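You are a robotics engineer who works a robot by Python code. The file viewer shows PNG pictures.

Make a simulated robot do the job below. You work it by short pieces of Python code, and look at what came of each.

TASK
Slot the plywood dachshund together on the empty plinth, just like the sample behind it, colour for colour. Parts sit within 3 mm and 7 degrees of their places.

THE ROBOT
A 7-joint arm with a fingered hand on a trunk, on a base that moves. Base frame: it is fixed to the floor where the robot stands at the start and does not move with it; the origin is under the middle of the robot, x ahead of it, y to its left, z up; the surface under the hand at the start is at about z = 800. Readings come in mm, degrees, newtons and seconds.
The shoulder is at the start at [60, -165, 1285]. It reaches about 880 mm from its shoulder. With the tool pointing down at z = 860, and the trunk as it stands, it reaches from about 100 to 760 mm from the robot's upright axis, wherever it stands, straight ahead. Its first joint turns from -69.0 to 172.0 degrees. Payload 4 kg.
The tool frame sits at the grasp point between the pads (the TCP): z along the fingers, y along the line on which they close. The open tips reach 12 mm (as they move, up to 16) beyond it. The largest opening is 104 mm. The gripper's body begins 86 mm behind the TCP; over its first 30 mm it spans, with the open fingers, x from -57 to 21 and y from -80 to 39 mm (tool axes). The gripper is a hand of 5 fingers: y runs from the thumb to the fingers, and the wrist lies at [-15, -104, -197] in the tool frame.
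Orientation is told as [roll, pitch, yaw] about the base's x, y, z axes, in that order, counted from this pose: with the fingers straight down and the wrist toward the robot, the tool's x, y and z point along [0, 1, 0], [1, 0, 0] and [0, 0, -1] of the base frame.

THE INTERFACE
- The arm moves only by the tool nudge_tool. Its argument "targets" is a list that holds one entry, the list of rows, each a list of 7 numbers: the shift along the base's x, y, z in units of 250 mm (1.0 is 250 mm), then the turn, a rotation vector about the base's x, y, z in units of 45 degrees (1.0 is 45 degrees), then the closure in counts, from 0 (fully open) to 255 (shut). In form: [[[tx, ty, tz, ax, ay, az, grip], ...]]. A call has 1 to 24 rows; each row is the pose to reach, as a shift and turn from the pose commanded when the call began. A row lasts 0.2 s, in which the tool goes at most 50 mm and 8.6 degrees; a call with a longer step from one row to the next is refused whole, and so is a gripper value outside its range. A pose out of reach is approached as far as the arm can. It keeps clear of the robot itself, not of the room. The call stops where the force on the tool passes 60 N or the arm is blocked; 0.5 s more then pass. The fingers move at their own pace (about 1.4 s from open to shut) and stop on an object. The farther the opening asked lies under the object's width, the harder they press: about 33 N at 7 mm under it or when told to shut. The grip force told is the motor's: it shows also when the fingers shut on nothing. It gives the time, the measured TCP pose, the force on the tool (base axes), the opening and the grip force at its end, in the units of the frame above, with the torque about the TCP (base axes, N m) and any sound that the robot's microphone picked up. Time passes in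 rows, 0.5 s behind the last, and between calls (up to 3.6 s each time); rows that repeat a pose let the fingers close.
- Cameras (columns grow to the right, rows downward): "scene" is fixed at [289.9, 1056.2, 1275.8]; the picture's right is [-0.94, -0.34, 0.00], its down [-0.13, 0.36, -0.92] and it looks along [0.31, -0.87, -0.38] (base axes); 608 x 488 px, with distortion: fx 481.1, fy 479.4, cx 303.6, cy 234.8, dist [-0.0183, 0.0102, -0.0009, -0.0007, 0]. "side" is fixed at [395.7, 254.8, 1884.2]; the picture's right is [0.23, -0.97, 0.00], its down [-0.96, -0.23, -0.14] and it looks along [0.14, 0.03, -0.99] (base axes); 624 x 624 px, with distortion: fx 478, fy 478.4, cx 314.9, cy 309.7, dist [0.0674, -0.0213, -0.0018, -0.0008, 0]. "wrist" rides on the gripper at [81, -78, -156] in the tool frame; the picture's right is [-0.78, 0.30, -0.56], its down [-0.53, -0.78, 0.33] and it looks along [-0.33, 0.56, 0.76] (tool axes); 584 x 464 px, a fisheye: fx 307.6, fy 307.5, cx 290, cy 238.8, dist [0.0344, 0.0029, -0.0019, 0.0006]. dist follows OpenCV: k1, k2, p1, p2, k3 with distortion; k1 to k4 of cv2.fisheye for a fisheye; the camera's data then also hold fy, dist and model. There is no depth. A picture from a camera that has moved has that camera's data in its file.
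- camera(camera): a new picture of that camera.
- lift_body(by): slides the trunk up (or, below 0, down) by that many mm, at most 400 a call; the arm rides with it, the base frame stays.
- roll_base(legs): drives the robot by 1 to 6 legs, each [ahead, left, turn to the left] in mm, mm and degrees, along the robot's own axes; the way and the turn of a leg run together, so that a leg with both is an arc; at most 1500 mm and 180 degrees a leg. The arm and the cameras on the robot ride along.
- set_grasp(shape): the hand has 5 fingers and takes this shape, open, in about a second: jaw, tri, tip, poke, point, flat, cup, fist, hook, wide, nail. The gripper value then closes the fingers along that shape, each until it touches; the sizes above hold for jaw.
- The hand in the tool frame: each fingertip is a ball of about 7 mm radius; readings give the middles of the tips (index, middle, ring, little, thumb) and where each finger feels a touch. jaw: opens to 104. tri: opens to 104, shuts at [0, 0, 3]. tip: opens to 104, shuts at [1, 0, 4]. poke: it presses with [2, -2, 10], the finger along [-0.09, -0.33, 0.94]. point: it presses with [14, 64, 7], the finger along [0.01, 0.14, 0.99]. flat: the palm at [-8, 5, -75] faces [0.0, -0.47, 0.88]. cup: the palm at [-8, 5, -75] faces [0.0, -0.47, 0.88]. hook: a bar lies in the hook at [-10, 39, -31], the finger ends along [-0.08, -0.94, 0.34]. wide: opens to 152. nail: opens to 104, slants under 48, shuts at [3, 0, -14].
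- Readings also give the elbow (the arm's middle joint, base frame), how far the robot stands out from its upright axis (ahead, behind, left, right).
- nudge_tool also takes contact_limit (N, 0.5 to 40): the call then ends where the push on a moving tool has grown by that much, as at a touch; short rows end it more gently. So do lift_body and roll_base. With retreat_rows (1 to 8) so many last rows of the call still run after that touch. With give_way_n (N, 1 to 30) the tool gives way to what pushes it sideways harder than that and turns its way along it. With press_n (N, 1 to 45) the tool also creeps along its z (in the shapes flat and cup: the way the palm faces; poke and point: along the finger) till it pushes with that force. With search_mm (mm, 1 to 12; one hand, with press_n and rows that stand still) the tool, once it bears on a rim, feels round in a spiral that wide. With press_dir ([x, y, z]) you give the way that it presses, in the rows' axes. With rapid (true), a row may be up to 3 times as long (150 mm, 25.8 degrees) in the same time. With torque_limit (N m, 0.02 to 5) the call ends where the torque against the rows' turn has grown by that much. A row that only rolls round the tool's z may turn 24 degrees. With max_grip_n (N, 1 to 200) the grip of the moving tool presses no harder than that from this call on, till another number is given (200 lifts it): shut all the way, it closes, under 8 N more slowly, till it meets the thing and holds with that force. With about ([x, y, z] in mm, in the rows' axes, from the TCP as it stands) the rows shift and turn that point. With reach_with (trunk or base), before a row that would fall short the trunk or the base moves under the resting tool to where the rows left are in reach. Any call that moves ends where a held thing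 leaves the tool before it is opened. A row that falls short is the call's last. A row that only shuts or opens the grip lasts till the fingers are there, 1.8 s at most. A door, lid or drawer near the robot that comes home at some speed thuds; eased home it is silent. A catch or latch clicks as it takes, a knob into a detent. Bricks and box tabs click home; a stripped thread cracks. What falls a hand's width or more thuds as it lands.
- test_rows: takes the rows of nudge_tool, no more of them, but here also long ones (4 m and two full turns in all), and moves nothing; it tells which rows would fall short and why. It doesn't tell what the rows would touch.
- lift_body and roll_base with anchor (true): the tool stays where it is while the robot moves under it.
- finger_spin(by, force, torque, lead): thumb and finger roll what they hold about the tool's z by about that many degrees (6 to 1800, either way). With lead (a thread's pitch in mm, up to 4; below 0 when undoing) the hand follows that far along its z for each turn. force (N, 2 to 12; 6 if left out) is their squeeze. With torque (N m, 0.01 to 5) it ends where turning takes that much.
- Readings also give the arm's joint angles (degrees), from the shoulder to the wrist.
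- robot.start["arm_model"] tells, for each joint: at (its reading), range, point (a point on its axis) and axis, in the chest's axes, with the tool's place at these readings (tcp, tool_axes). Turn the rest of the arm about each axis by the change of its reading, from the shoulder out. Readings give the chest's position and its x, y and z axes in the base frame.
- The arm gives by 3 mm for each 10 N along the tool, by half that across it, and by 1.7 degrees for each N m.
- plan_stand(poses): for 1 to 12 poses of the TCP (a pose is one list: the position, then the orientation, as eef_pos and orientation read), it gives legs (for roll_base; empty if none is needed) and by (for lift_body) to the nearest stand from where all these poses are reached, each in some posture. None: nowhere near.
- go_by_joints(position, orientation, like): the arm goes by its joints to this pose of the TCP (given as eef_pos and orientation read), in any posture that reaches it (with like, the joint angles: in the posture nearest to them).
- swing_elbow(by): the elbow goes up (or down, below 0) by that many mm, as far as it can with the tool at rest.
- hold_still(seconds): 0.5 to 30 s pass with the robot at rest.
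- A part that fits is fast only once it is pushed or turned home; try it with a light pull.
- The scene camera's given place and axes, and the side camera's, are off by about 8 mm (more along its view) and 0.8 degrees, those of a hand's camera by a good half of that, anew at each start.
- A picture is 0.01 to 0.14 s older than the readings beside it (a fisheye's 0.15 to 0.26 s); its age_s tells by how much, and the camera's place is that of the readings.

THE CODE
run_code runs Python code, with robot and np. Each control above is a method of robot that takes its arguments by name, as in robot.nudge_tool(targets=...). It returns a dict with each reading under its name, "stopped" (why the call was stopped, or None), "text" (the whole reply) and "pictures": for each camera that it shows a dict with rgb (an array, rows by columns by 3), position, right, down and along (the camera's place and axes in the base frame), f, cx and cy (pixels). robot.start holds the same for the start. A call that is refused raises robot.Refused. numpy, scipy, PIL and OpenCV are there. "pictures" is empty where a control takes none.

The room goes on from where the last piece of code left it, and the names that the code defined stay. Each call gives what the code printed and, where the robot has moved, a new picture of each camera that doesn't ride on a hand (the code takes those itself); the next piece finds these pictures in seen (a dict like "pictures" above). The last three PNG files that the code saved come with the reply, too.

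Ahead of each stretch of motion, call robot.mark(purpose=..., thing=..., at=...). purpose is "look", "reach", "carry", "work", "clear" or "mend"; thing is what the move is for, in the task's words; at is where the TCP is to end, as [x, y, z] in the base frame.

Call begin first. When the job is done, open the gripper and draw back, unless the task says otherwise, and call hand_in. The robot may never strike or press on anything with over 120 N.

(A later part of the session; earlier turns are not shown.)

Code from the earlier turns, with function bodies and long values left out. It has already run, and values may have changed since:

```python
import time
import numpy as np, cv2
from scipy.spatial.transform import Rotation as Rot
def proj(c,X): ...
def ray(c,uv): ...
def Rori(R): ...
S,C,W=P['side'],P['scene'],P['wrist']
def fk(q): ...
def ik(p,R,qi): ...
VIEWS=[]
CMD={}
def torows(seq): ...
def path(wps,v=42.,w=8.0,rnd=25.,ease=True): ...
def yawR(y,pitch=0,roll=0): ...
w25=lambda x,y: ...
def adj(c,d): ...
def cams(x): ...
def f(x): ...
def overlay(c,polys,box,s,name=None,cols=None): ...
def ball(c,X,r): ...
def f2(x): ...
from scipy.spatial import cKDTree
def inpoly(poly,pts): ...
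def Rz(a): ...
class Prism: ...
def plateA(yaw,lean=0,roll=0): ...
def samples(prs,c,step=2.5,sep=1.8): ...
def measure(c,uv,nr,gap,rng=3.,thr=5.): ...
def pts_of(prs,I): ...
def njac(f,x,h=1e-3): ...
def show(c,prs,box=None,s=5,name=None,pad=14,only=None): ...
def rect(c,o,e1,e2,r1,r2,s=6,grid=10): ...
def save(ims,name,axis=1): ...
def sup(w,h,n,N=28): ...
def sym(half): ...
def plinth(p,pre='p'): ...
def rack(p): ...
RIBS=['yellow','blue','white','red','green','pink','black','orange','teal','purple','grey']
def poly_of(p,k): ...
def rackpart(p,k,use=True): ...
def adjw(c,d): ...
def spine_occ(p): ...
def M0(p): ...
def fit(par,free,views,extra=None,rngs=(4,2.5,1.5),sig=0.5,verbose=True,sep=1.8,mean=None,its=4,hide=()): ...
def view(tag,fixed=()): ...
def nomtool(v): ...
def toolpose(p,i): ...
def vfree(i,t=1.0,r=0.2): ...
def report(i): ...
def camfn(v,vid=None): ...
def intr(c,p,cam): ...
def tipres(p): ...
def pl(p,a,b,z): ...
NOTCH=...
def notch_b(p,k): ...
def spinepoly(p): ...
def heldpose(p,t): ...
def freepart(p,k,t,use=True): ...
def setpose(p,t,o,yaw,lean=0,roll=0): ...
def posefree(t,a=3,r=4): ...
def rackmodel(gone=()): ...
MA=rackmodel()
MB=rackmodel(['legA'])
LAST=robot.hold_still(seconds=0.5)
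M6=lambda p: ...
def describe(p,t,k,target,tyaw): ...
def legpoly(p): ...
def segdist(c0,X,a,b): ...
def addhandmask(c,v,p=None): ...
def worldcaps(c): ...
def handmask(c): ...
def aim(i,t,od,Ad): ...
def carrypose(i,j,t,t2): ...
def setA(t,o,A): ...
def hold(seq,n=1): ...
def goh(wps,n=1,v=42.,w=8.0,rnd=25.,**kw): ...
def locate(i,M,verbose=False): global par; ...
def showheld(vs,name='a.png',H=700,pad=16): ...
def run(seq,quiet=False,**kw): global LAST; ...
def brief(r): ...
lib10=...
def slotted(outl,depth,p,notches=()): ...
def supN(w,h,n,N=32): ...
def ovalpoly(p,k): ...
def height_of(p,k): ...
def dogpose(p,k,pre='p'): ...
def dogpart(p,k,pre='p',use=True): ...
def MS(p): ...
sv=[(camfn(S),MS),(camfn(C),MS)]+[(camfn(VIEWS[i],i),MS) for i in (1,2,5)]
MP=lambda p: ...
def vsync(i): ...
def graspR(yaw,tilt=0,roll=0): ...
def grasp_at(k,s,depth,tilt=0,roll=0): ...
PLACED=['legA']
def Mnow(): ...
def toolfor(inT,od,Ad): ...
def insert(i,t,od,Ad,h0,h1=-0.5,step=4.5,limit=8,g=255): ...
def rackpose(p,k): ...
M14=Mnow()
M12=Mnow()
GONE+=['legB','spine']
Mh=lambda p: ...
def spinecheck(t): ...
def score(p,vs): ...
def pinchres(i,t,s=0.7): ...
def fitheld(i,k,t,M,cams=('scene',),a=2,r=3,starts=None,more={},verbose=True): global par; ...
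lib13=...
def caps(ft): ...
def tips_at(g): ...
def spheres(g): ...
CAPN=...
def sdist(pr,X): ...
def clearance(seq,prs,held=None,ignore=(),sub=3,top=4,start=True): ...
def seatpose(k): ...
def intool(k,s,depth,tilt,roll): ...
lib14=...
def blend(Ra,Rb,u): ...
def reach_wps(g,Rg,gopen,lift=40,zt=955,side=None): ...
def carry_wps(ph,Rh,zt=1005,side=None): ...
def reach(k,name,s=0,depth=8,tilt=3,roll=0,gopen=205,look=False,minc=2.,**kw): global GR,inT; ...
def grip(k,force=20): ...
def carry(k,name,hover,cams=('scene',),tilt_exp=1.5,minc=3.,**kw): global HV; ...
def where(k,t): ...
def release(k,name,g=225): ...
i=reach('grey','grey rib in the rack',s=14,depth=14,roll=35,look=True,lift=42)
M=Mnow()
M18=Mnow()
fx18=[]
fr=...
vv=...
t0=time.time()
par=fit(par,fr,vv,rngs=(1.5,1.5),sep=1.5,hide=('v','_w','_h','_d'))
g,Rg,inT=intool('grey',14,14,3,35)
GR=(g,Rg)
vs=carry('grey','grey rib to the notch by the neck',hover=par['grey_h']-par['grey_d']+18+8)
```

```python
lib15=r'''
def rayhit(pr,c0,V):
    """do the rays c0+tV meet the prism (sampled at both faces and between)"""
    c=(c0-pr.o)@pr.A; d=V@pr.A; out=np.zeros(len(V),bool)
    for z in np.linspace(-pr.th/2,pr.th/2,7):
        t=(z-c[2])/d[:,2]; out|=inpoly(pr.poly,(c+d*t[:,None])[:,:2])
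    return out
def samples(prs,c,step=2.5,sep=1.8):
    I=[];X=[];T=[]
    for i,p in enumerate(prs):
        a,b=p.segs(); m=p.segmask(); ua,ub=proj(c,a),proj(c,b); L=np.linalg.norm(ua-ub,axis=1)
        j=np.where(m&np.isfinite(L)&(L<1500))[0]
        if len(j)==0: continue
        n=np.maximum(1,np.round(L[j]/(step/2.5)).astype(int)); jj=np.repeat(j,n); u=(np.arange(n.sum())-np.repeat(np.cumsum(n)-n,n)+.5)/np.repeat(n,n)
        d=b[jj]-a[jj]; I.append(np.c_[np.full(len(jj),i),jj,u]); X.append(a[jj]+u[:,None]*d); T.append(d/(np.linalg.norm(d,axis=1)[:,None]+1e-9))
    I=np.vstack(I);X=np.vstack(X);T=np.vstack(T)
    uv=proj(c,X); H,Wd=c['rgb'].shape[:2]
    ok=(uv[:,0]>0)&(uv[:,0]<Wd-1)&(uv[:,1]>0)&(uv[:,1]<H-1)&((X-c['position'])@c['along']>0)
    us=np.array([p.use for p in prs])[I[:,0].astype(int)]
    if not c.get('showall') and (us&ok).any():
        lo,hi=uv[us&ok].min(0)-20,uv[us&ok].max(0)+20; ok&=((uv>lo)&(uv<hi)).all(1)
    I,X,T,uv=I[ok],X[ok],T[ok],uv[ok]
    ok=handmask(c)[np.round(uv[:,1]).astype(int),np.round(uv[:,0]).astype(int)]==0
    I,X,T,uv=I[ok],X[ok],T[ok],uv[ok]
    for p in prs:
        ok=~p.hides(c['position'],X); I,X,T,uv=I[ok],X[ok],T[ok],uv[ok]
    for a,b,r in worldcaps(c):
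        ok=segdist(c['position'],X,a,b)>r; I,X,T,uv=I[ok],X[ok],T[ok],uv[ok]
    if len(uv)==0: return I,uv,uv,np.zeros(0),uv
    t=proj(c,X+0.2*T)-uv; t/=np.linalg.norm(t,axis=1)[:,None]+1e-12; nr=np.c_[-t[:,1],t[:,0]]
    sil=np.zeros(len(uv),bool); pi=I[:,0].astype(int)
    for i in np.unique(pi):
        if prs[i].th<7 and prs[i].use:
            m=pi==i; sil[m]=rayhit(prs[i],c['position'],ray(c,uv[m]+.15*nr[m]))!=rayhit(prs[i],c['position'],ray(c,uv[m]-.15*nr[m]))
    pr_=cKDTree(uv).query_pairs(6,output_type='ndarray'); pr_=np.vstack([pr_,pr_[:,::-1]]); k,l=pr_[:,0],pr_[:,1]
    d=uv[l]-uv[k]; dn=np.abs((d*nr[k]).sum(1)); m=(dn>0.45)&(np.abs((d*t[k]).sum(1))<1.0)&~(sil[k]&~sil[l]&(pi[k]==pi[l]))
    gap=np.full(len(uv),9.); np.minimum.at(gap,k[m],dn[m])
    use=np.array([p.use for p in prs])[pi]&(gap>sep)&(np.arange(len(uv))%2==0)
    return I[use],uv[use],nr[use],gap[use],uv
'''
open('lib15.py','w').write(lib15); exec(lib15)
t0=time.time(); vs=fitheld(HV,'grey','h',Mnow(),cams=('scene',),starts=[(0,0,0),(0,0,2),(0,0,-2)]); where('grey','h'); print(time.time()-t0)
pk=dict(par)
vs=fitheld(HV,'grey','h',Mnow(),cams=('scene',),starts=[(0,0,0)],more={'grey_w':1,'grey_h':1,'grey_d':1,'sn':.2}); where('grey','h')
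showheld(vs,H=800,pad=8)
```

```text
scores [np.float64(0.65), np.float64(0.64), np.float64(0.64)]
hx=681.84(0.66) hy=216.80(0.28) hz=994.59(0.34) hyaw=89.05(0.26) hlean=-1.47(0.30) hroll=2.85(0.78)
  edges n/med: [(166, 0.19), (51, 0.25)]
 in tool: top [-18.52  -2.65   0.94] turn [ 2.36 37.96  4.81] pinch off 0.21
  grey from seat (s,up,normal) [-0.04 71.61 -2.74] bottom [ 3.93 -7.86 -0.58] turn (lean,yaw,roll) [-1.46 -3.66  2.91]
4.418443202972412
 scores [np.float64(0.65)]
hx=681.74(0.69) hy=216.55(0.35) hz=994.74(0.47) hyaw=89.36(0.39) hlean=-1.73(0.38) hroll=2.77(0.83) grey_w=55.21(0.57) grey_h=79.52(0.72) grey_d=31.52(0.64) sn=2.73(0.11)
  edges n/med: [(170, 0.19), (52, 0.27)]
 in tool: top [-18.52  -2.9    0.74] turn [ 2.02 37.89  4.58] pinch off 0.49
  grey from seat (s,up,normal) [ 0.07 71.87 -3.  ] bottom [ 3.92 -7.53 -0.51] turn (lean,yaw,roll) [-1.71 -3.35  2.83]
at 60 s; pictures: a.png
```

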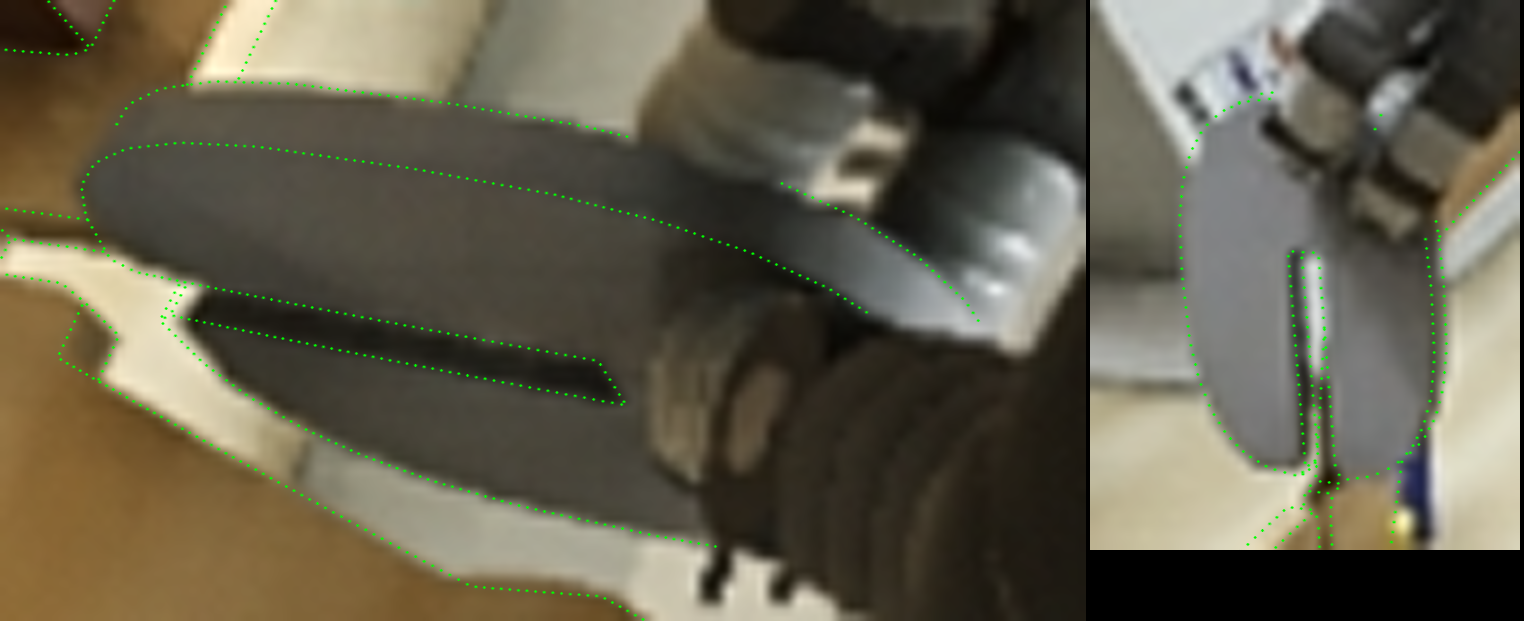

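```python
par=dict(pk)
exec(lib10[lib10.index('def ovalpoly'):lib10.index('for _k in')].replace("o[0,1]+2","o[0,1]+p['chamH']"))
def slide(k,h1,limit=5,t='h',i=None):
    i=i or HV; od,Ad=seatpose(k); o,A=heldpose(par,t); h=(o-od)[2]; h0=h-2
    p1,R1=aim(i,t,od+[0,0,h0],Ad)
    tp,R=toolpose(par,i); bias=tp-VIEWS[i]['cmd'][0]
    print(' clear',clearance([(p1+bias,R1,255),(p1+bias-[0,0,h0-h1],R1,255),(p1+bias-[0,0,h0-h1],R1,226)],Mnow()(par),start=False,sub=6,top=3))
    r,p1,R1=insert(i,t,od,Ad,h0=h0,h1=h1,limit=limit,step=5); return r
def checkin(k,cams=('scene',)):
    M=Mnow(); i=view('in '+k,cams); locate(i,M); carrypose(HV,i,'h','g'); where(k,'g')
    return i,fitheld(i,k,'g',M,cams=cams,starts=[(0,0,0)],verbose=False)
r=slide('grey',5)
i,vs=checkin('grey'); where('grey','g'); showheld(vs,H=600)
```

```text
clear [('spine', (0.8, 'th3', 1)), ('legB', (4.6, 'idx3', 1)), ('plinth', (78.9, 'idx3', 1))]
t 64.3 pos [665.1 219.5 917.7] [-38.1  -0.9  98.2] cmd [666.72 221.14 918.14] F [-0.7 -0.7 -0.1] T [-0.01  0.   -0.01] w 1.7 gf 19.8 stop None elbow z 1179 {'touch': [[8.8, 1.0, 2.9], [-9.7, 1.2, 2.9], None, None, [-1.0, -5.2, 3.1]]}
 height over seat (cmd) 5.0
view 20 in grey vis-cmd [-0.56 -1.01 -0.99] [0.01 0.01 0.02] vis-read [ 1.07  0.63 -0.54]
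  grey from seat (s,up,normal) [ 0.2   4.78 -0.16] bottom [  0.47 -74.82   0.03] turn (lean,yaw,roll) [-0.14  0.26  0.2 ]
 scores [np.float64(0.58)]
 in tool: top [-18.99  -1.94   1.4 ] turn [ 2.79 37.83  2.64] pinch off -0.24
  grey from seat (s,up,normal) [-0.38  4.71  0.61] bottom [ -0.43 -74.88  -0.71] turn (lean,yaw,roll) [ 0.95  2.14 -0.01]
at 64 s; pictures: scene, side, a.png
```

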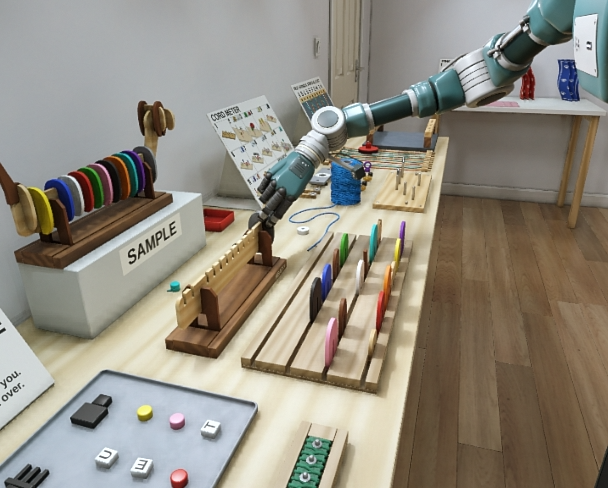

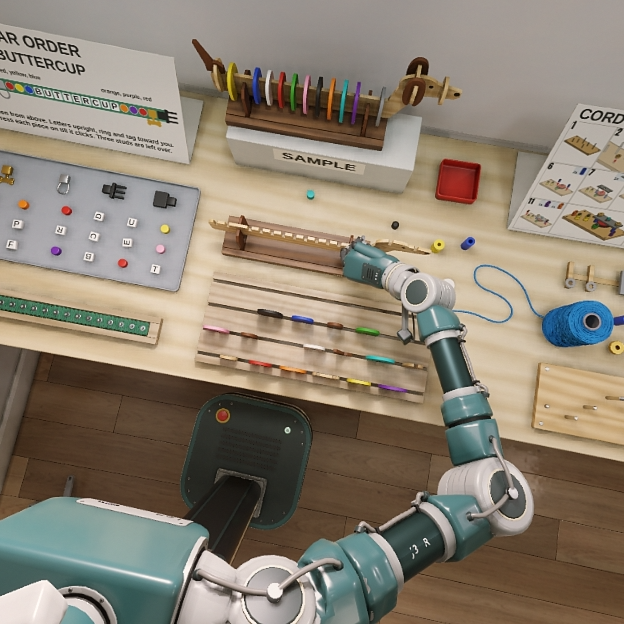

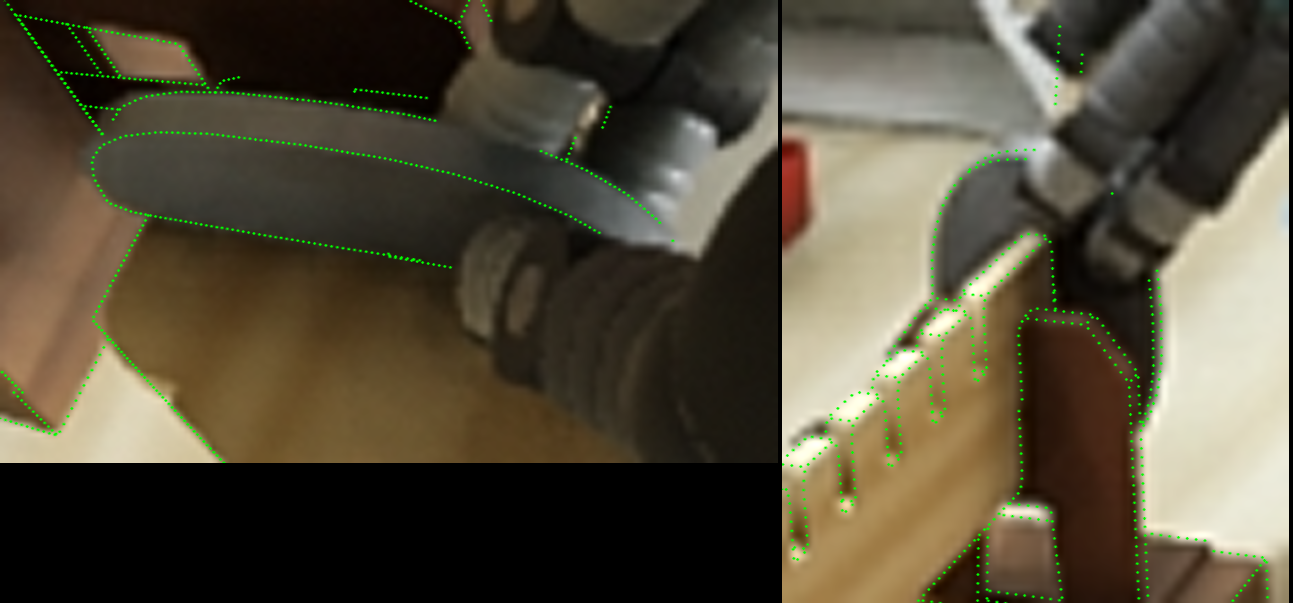

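```python
def reach_wps(g,Rg,gopen,lift=35,zt=955,side=None):
    p0,R,g0=CMD['p'].copy(),CMD['R'].copy(),CMD['g']; a=p0+(np.array([0,0,lift]) if np.isscalar(lift) else np.array(lift)); z=max(zt,a[2]+8)
    b=g+[0,0,34]; d=(b-a)*[1,1,0]
    m1=a+(d*0.18 if side is None else np.array(side)); m1[2]=z; m2=b-d*0.12; m2[2]=max(b[2]+22,(z+b[2])/2)
    return [(a,R,g0),(m1,blend(R,Rg,.14),g0),(m2,blend(R,Rg,.95),gopen),(b,Rg,gopen),(g,Rg,gopen)]
def release(k,name,g=226,down=0):
    p0,R=CMD['p']-[0,0,down],CMD['R'].copy(); 
    if down: run([(p0,R,255)],quiet=True)
    robot.mark(purpose='clear',thing=name,at=p0.tolist())
    r=run([(p0,R,g)]); PLACED.append(k)
    if k!='spine': setA('P'+k,*seatpose(k))
CMD['p']=CMD['p']+[-0.4,-0.7,-0.8]
release('grey','grey rib',down=2); print(LAST['fingertips'])
reach('purple','purple rib in the rack',lift=(-20,0,30),side=(-50,0,0))
grip('purple')
hv=lambda k: par[k+'_h']-par[k+'_d']+18+7
vs=carry('purple','purple rib to its notch',hover=hv('purple'),side=(10,25,0)); showheld(vs,H=600)
```

```text
t 66.2 pos [666.5 219.5 916.3] [-38.1  -0.9  98.2] cmd [666.32 220.44 915.34] F [-0.8  0.   0.4] T [0.   0.   0.01] w 13.6 gf 0.0 stop None elbow z 1179 {'mean force': [-0.58, 0.17, 0.15], 'touch': [None, None, None, None, [-6.8, -16.4, 9.6]]}
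[[9.1, 10.9, 2.4], [-10.9, 10.2, 3.8], [-24.8, -4.1, -65.4], [-37.0, -5.7, -69.6], [-0.9, -15.2, 2.9]]
reach rows 16 [('teal', (-11.7, 'cam', 0)), ('green', (-10.9, 'th3', 5)), ('purple', (6.7, 'th3', 13)), ('yellow', (15.9, 'cam', 1))]
Traceback (most recent call last):
  File "code47", line 15, in <module>
    reach('purple','purple rib in the rack',lift=(-20,0,30),side=(-50,0,0))
    ~~~~~^^^^^^^^^^^^^^^^^^^^^^^^^^^^^^^^^^^^^^^^^^^^^^^^^^^^^^^^^^^^^^^^^^
AssertionError
at 66 s; pictures: scene, side
```

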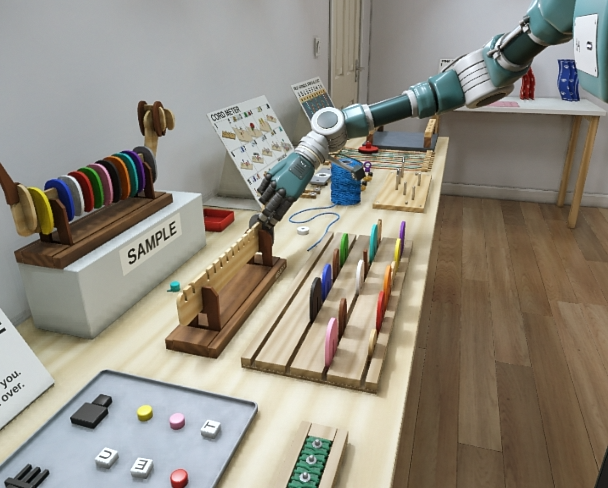

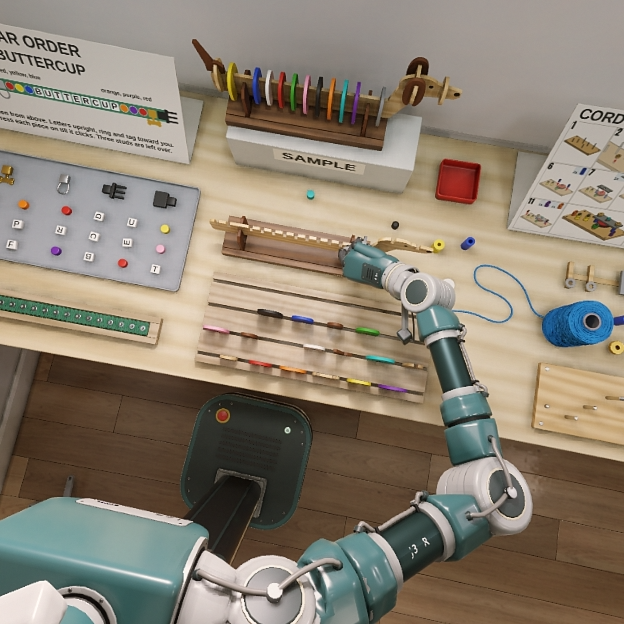

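```python
wps=reach_wps(*GR,205,lift=(-20,0,30),side=(-50,0,0))
for w_ in wps: print(w_[0],Rori(w_[1]))
for p_,R_,g_ in path(wps): print(p_,Rori(R_),round(g_))
```

```text
[646.32 220.44 945.34] [-37.96  -0.9   98.13]
[596.32 220.44 955.  ] [-33.72  -5.06  85.22]
[ 440.54  104.88 1064.12] [-1.57 -4.44  7.05]
[ 412.48   89.12 1042.12] [-0.   -3.    2.42]
[ 412.48   89.12 1008.12] [-0.   -3.    2.42]
[654.85 220.44 931.98] [-37.93  -0.94  98.02] 226
[628.93 220.44 948.64] [-36.59  -2.46  93.66] 226
[601.72 219.82 954.38] [-34.16  -4.71  86.44] 226
[583.8  211.15 963.77] [-31.44  -6.64  79.09] 224
[568.76 199.99 974.31] [-28.49  -8.21  71.62] 222
[553.71 188.83 984.84] [-25.34  -9.38  64.06] 220
[538.67 177.67 995.38] [-22.06 -10.13  56.42] 218
[ 523.63  166.51 1005.92] [-18.7  -10.44  48.73] 216
[ 508.58  155.35 1016.46] [-15.32 -10.3   41.04] 214
[ 493.54  144.2  1026.99] [-12.    -9.73  33.38] 212
[ 478.5   133.04 1037.53] [-8.79 -8.72 25.78] 210
[ 463.45  121.88 1048.07] [-5.76 -7.3  18.27] 208
[ 448.33  110.69 1058.42] [-2.95 -5.52 10.88] 206
[ 426.57   97.05 1052.66] [-0.79 -3.75  4.77] 205
[ 412.63   89.21 1020.35] [-0.01 -3.01  2.44] 205
[ 412.48   89.12 1008.12] [-0.   -3.    2.42] 205
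at 66 s; pictures: none, as the robot has not moved
```

```python
par['gz']=805.55
def checkin(k,cams=('scene',)):
    M=Mnow(); i=view('in '+k,cams); locate(i,M); carrypose(HV,i,'h','IN')
    vs=fitheld(i,k,'IN',M,cams=cams,starts=[(0,0,0)],verbose=False); where(k,'IN'); return i,vs
hv=lambda k: par[k+'_h']-par[k+'_d']+18+7
reach('purple','purple rib in the rack',lift=(-20,0,30),side=(-50,0,0))
grip('purple')
vs=carry('purple','purple rib to its notch',hover=hv('purple'),side=(10,25,0)); showheld(vs,H=600)
```

```text
reach rows 16 [('purple', (6.7, 'th3', 13)), ('teal', (23.5, 'idx2', 13)), ('rump', (25.8, 'mid2', 13)), ('yellow', (38.7, 'idx3', 13))]
t 70.0 pos [411.4  88.1 886.5] [-0.2 -2.7  2.6] cmd [412.48  89.12 885.96] F [ 0.2 -0.6 -0.3] T [ 0.   -0.02 -0.02] w 17.2 gf 0.2 stop None elbow z 1242 {}
t 71.8 pos [413.8  86.9 884.4] [-0.2 -2.7  2.5] cmd [412.48  89.12 885.96] F [ 0.4 -0.7  1.2] T [-0.04  0.01 -0.05] w 0.0 gf 19.5 stop None elbow z 1241 {'mean force': [-0.15, -0.24, 0.32], 'touch': [[11.0, 3.6, 4.1], [-9.4, 4.3, 2.8], None, None, [-0.2, -3.0, 3.5]]}
carry rows 15 [('spine', (5.7, 'HELD', 14)), ('yellow', (13.9, 'HELD', 0)), ('teal', (16.1, 'HELD', 4)), ('grey', (22.6, 'HELD', 12))]
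t 77.3 pos [680.2 267.6 997.3] [-0.3 -3.3 92.6] cmd [679.84 268.18 996.86] F [ 0.   0.9 -1.1] T [ 0.01 -0.01  0.  ] w 0.0 gf 19.9 stop None elbow z 1169 {'mean force': [0.02, 0.06, -0.24], 'touch': [[3.2, -2.3, 2.0], [-10.0, 7.0, 2.9], None, None, [-9.7, 0.0, 0.4]]}
view 21 hover purple vis-cmd [0.54 0.2  0.79] [-0.24 -0.03 -0.03] vis-read [0.18 0.78 0.35]
 scores [np.float64(0.54), np.float64(0.51), np.float64(0.47), np.float64(0.45), np.float64(0.38)]
hx=680.59(0.55) hy=269.83(0.32) hz=1001.00(0.61) hyaw=93.93(0.35) hlean=0.84(0.21) hroll=3.91(0.61)
  edges n/med: [(147, 0.26), (23, 0.92)]
 in tool: top [-0.29  1.62 -3.26] turn [ 4.    4.28 -1.21] pinch off 0.31
  purple from seat (s,up,normal) [-1.28 76.27  2.29] bottom [ 4.68 -8.89  0.76] turn (lean,yaw,roll) [0.98 1.29 4.01]
at 77 s; pictures: scene, side, a.png
```

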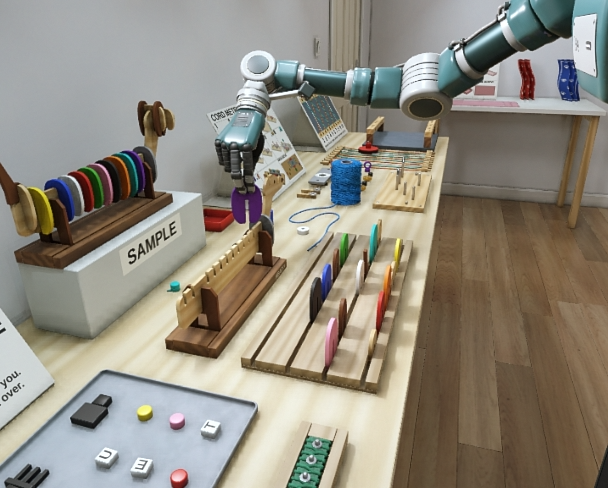

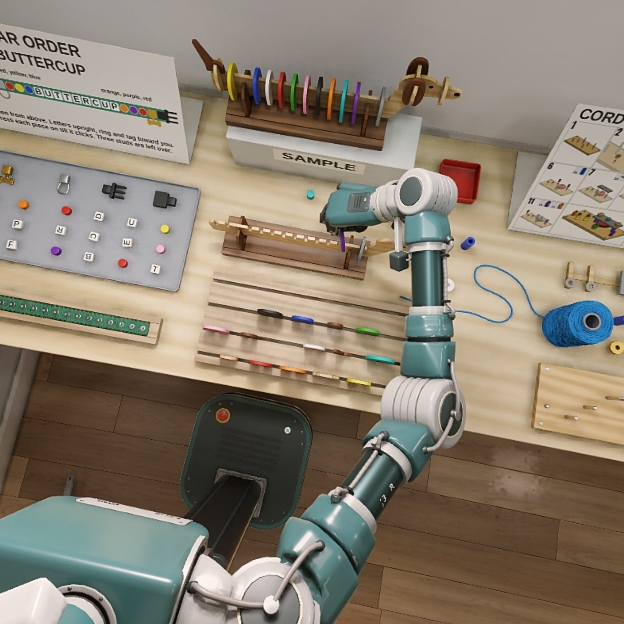

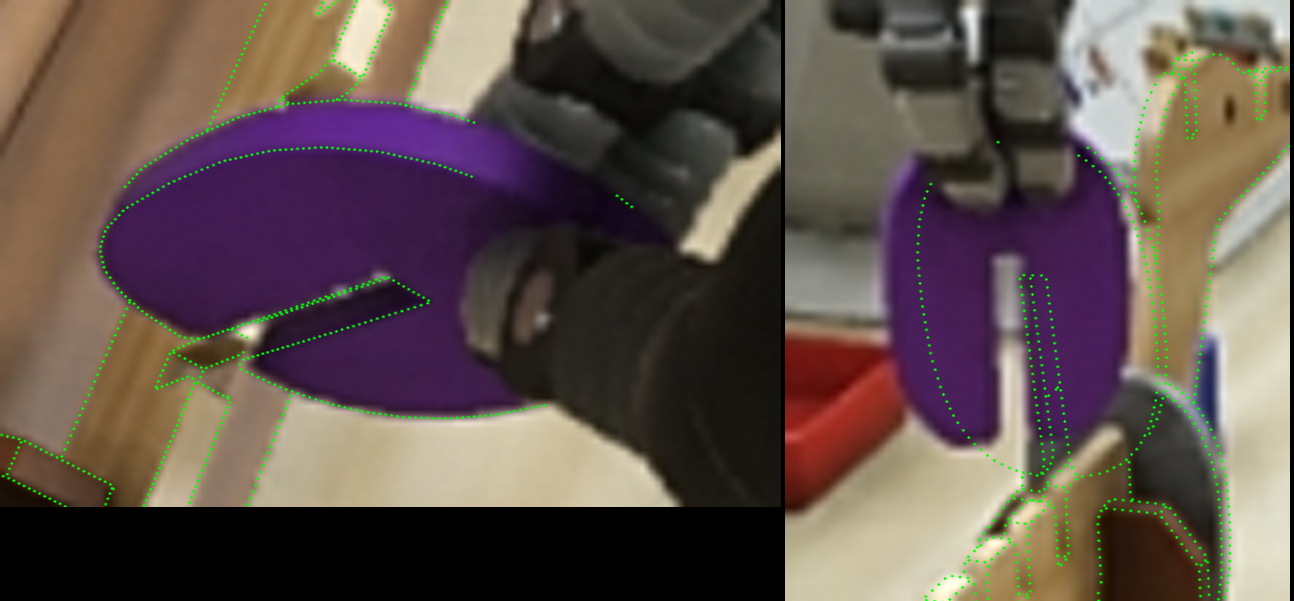

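```python
print(LAST['fingertips'])
v=VIEWS[HV]; c=dict(seen['side']); c['cam']='side'; v['fx']['side']=c
save([cv2.resize(v['rgb'][235:365,180:340],None,fx=6,fy=6,interpolation=cv2.INTER_CUBIC),cv2.resize(c['rgb'][195:275,310:380],None,fx=9,fy=9,interpolation=cv2.INTER_CUBIC)],'b.png')
t,R=toolpose(par,HV); setA('h',t+R@inT[0],R@inT[1])
vs=fitheld(HV,'purple','h',Mnow(),cams=('scene','side'),a=4,r=25,starts=[(y,l,0) for y in(-35,-22,-10,10,22) for l in(0,-6,-12)]); where('purple','h'); showheld(vs,H=600)
```

```text
[[6.3, 0.5, 1.7], [-7.7, 10.4, 6.0], [-24.9, -4.3, -66.6], [-37.2, -4.9, -70.3], [-13.1, -2.8, -0.1]]
 scores [np.float64(0.47), np.float64(0.35), np.float64(0.34), np.float64(0.33), np.float64(0.3), np.float64(0.28), np.float64(0.25), np.float64(0.24), np.float64(0.24), np.float64(0.21), np.float64(0.21), np.float64(0.17), np.float64(0.17), np.float64(0.17), np.float64(0.16)]
hx=685.30(0.87) hy=268.39(0.42) hz=1007.58(0.65) hyaw=96.22(0.64) hlean=-10.93(0.35) hroll=2.18(0.97)
  edges n/med: [(78, 0.26), (67, 0.28), (18, 0.71)]
 in tool: top [-4.97  0.32 -9.9 ] turn [-7.75  2.94 -3.26] pinch off -0.32
  purple from seat (s,up,normal) [-5.93 82.84  0.65] bottom [-1.59 -0.95 16.47] turn (lean,yaw,roll) [-10.77   3.33   2.62]
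at 77 s; pictures: b.png, a.png
```

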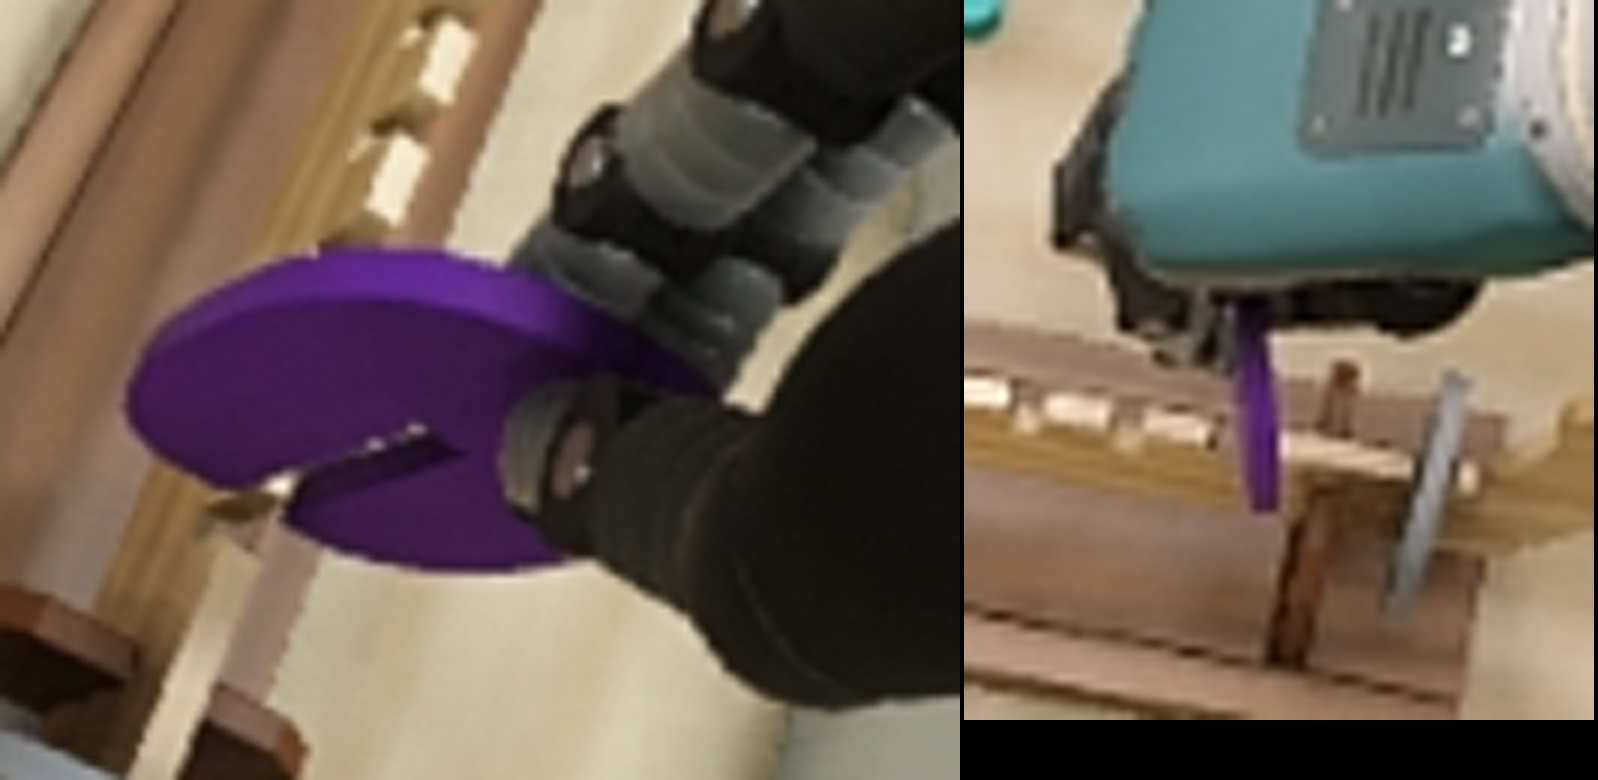

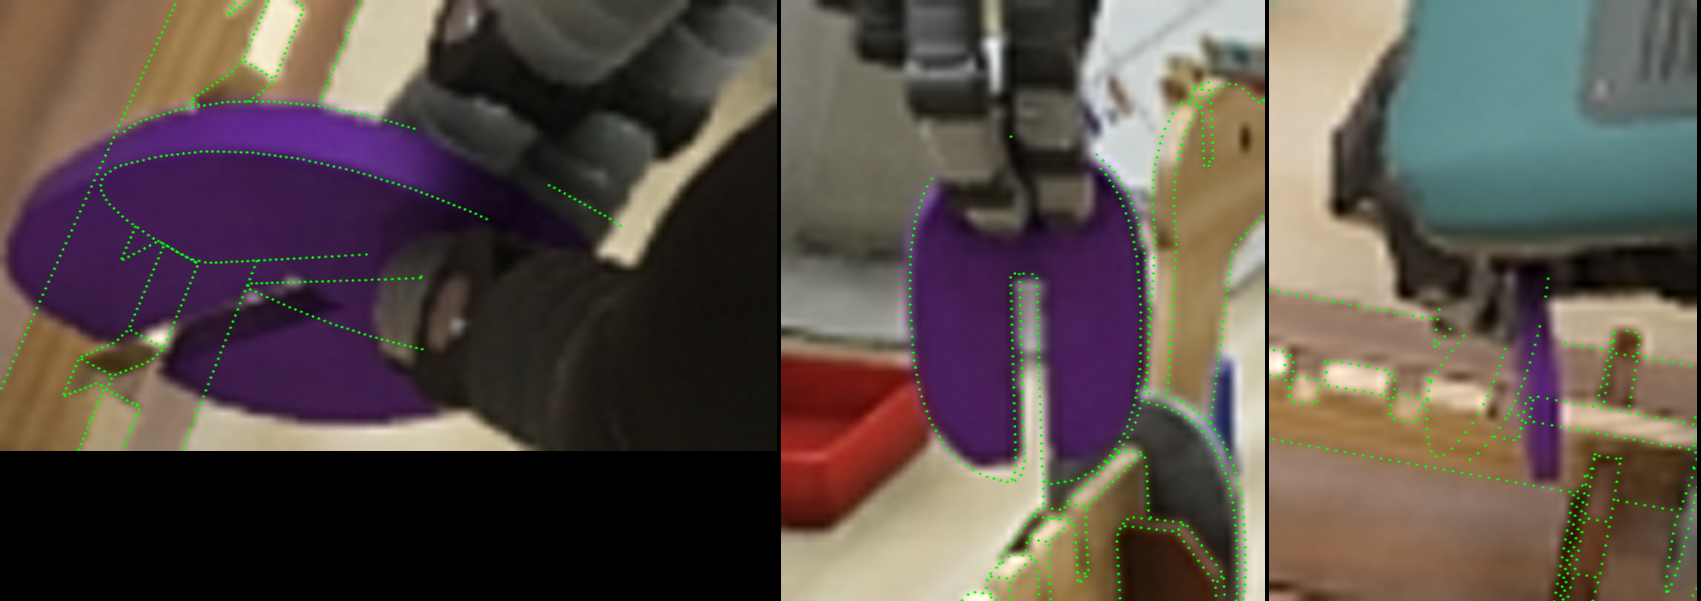

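```python
M=Mnow(); t,R=toolpose(par,HV)
near=[q for q in M(par) if q.name in('spine','grey','legB')]
for q in near: q.use=False
Mh=lambda p:near+[freepart(p,'purple','h')]
v=VIEWS[HV]; vs=[(camfn(v,HV),Mh),(camfn(v['fx']['scene']),Mh),(camfn(v['fx']['side']),Mh)]
best=[]
for yaw in(108,116,124):
  for lean in(-4,3):
    for sx in(-4,-9):
        setpose(par,'h',t+R@[sx,2,-6],yaw,lean,0)
        p=fit(par,posefree('h',5,8),vs,rngs=(8,6,4,2.5,2,1.5),sep=1.5,verbose=False); best.append((score(p,vs),p))
best.sort(key=lambda b:-b[0]); print([round(float(b[0]),2) for b in best]); par=best[0][1]
par=fit(par,posefree('h',5,8),vs,rngs=(1.5,1.5),sep=1.5); where('purple','h'); showheld(vs,H=500)
o,A=heldpose(par,'h'); print('tips in rib frame',(t+np.array(v['fingertips'])[[0,1,4]]@R.T-o)@A)
cs_=camfn(v['fx']['side'])(par); cc_=camfn(v['fx']['scene'])(par)
save([show(cs_,M(par),box=(190,210,445,410),s=4),show(cc_,M(par),box=(230,160,420,400),s=3.5)],'b.png')
```

```text
[0.47, 0.47, 0.43, 0.43, 0.43, 0.42, 0.42, 0.41, 0.37, 0.36, 0.35, 0.34]
hx=687.47(0.67) hy=265.47(0.48) hz=1004.20(0.60) hyaw=113.05(0.45) hlean=-0.27(0.36) hroll=-0.82(0.78)
  edges n/med: [(64, 0.38), (81, 0.22), (11, 0.34)]
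  purple from seat (s,up,normal) [-7.95 79.47 -2.38] bottom [-8.8  -5.91 -1.71] turn (lean,yaw,roll) [-0.34 20.38 -0.64]
tips in rib frame [[ 11.19  -8.14   8.16]
 [ -5.43 -12.07  12.74]
 [ -5.82  -6.6   -1.77]]
at 77 s; pictures: a.png, b.png
```

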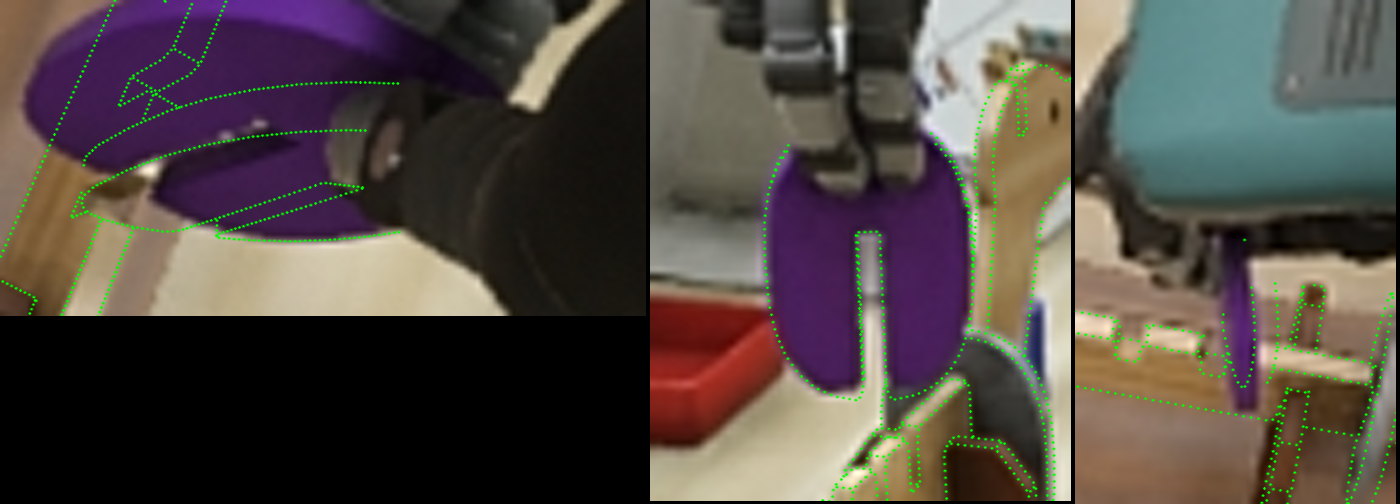

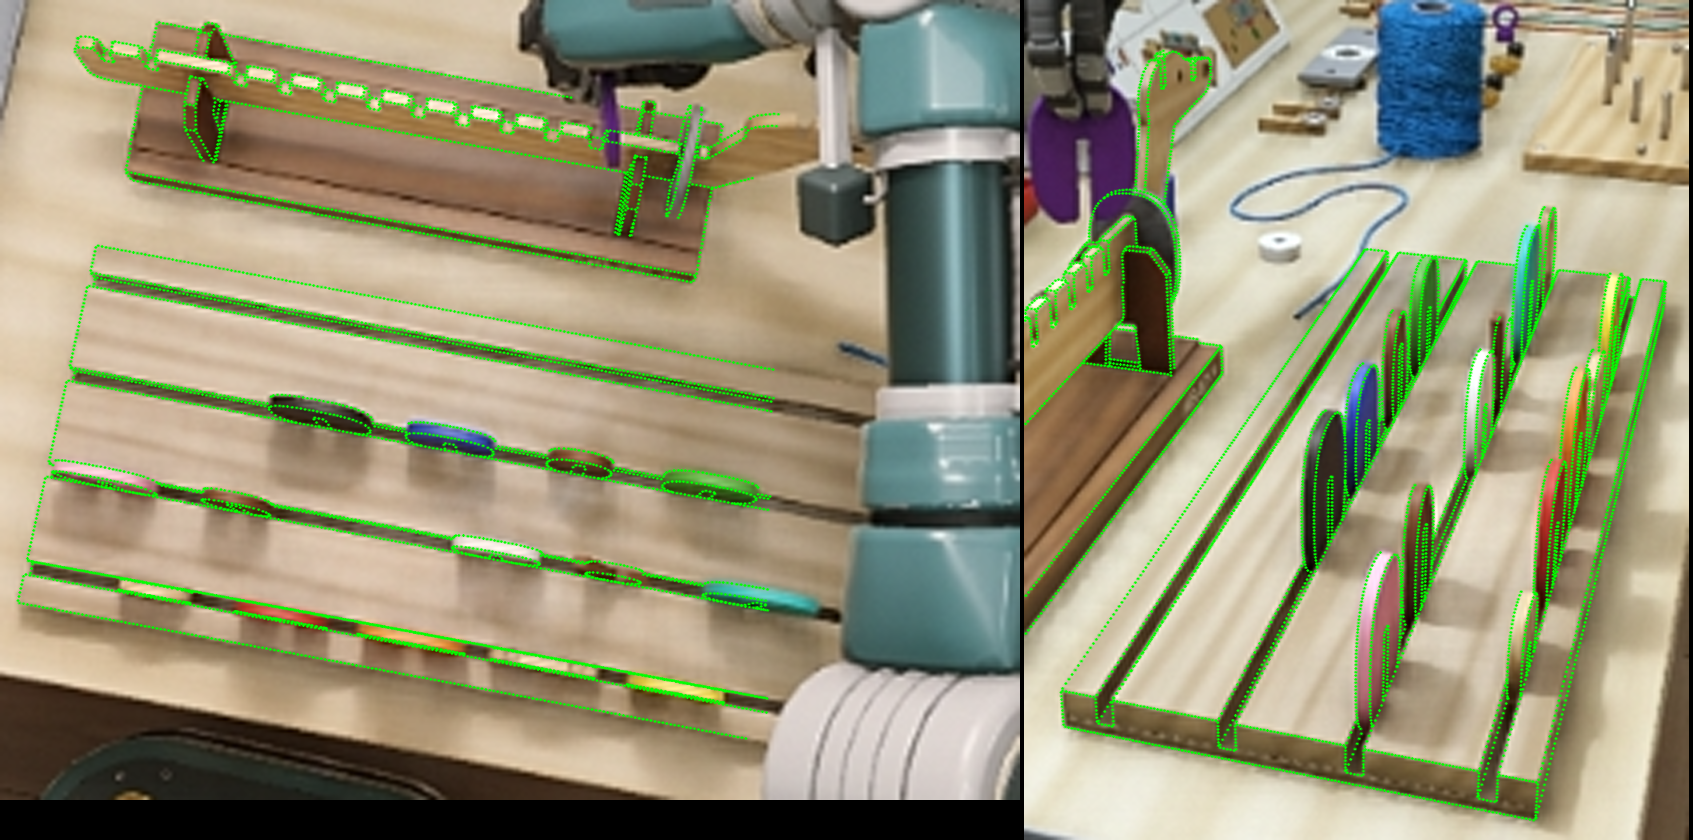

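```python
ims=[]
for cam,box,s_ in(('wrist',(150,200,370,390),4),('scene',(205,150,305,290),5),('side',(305,190,385,280),5)):
    r=robot.camera(camera=cam); c=r['pictures'][cam]; print(r['text'],c['age_s'])
    ims.append(cv2.resize(c['rgb'][box[1]:box[3],box[0]:box[2]],None,fx=s_,fy=s_,interpolation=cv2.INTER_CUBIC))
save(ims,'a.png')
```

```text
taken 0.228
taken 0.058
taken 0.118
at 77 s; pictures: a.png
```

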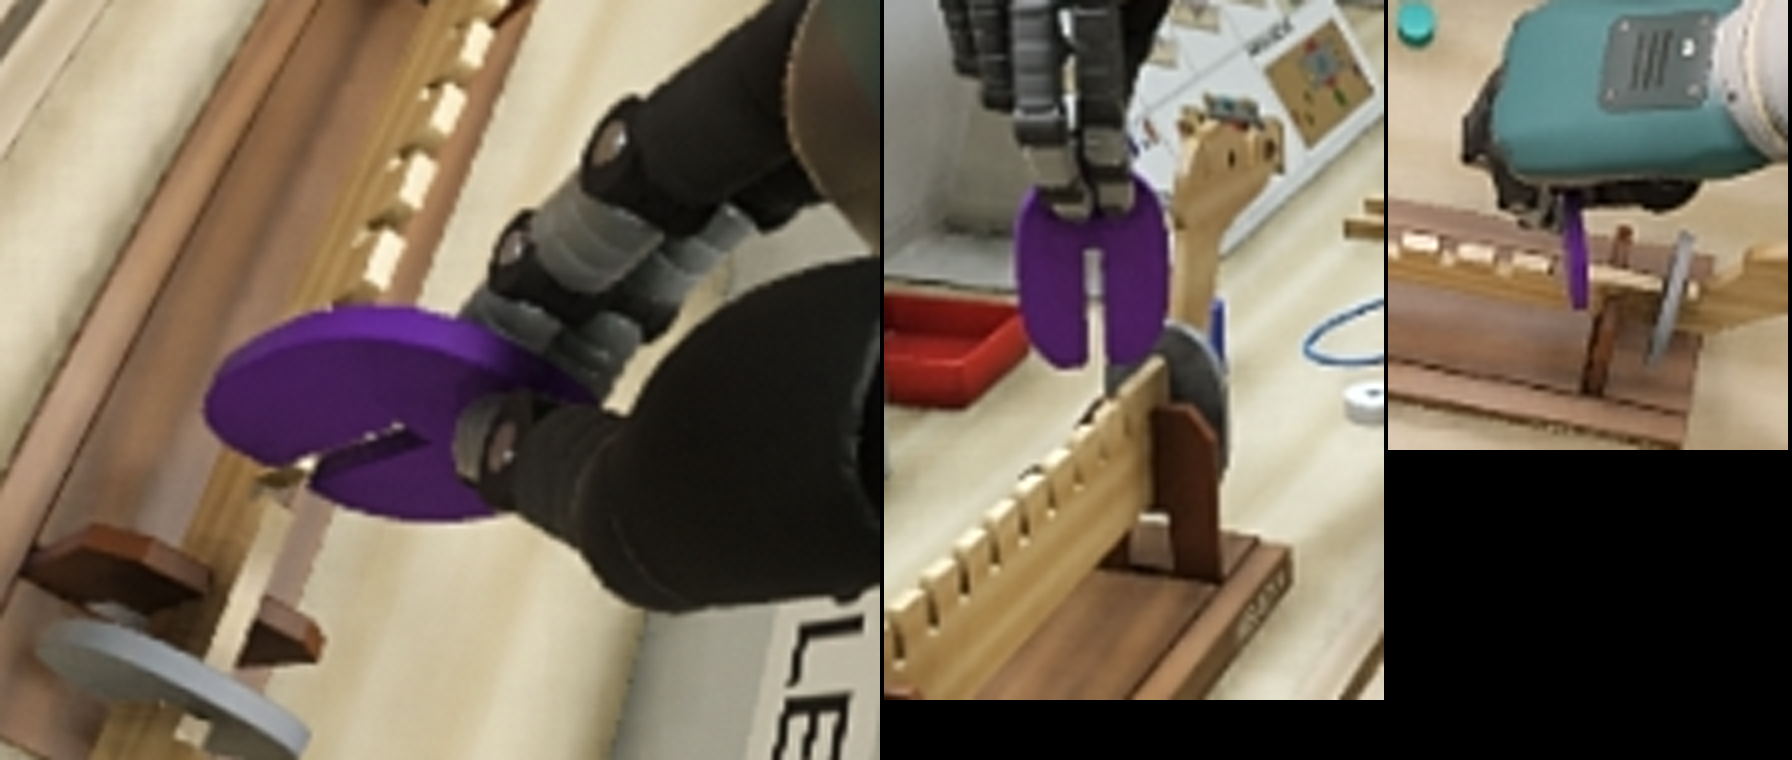

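```python
robot.mark(purpose='mend',thing='purple rib twisted in the fingers',at=CMD['p'].tolist())
r=run([(CMD['p'],CMD['R'],255)]*4,max_grip_n=9); print(r['fingertips'])
HV=i=view('hover purple2',('scene','side'))
ims=[]
for c,box,s_ in((VIEWS[i],(150,200,370,390),4),(VIEWS[i]['fx']['scene'],(205,150,305,290),5),(VIEWS[i]['fx']['side'],(305,190,385,280),5)):
    ims.append(cv2.resize(c['rgb'][box[1]:box[3],box[0]:box[2]],None,fx=s_,fy=s_,interpolation=cv2.INTER_CUBIC))
save(ims,'a.png')
```

```text
t 78.6 pos [680.  268.  997.5] [-0.3 -3.3 92.6] cmd [679.84 268.18 996.86] F [-0.7  0.1 -0.3] T [0.   0.03 0.02] w 0.0 gf 9.4 stop None elbow z 1169 {'mean force': [0.07, 0.1, -0.01], 'touch': [[9.4, 2.6, 3.5], [-8.8, 1.0, 2.2], None, None, [1.4, -4.2, 4.0]]}
[[8.0, 7.1, 4.4], [-9.2, 6.5, 3.4], [-24.9, -4.3, -66.6], [-37.2, -4.9, -70.3], [1.5, -8.7, 3.8]]
at 79 s; pictures: scene, side, a.png
```

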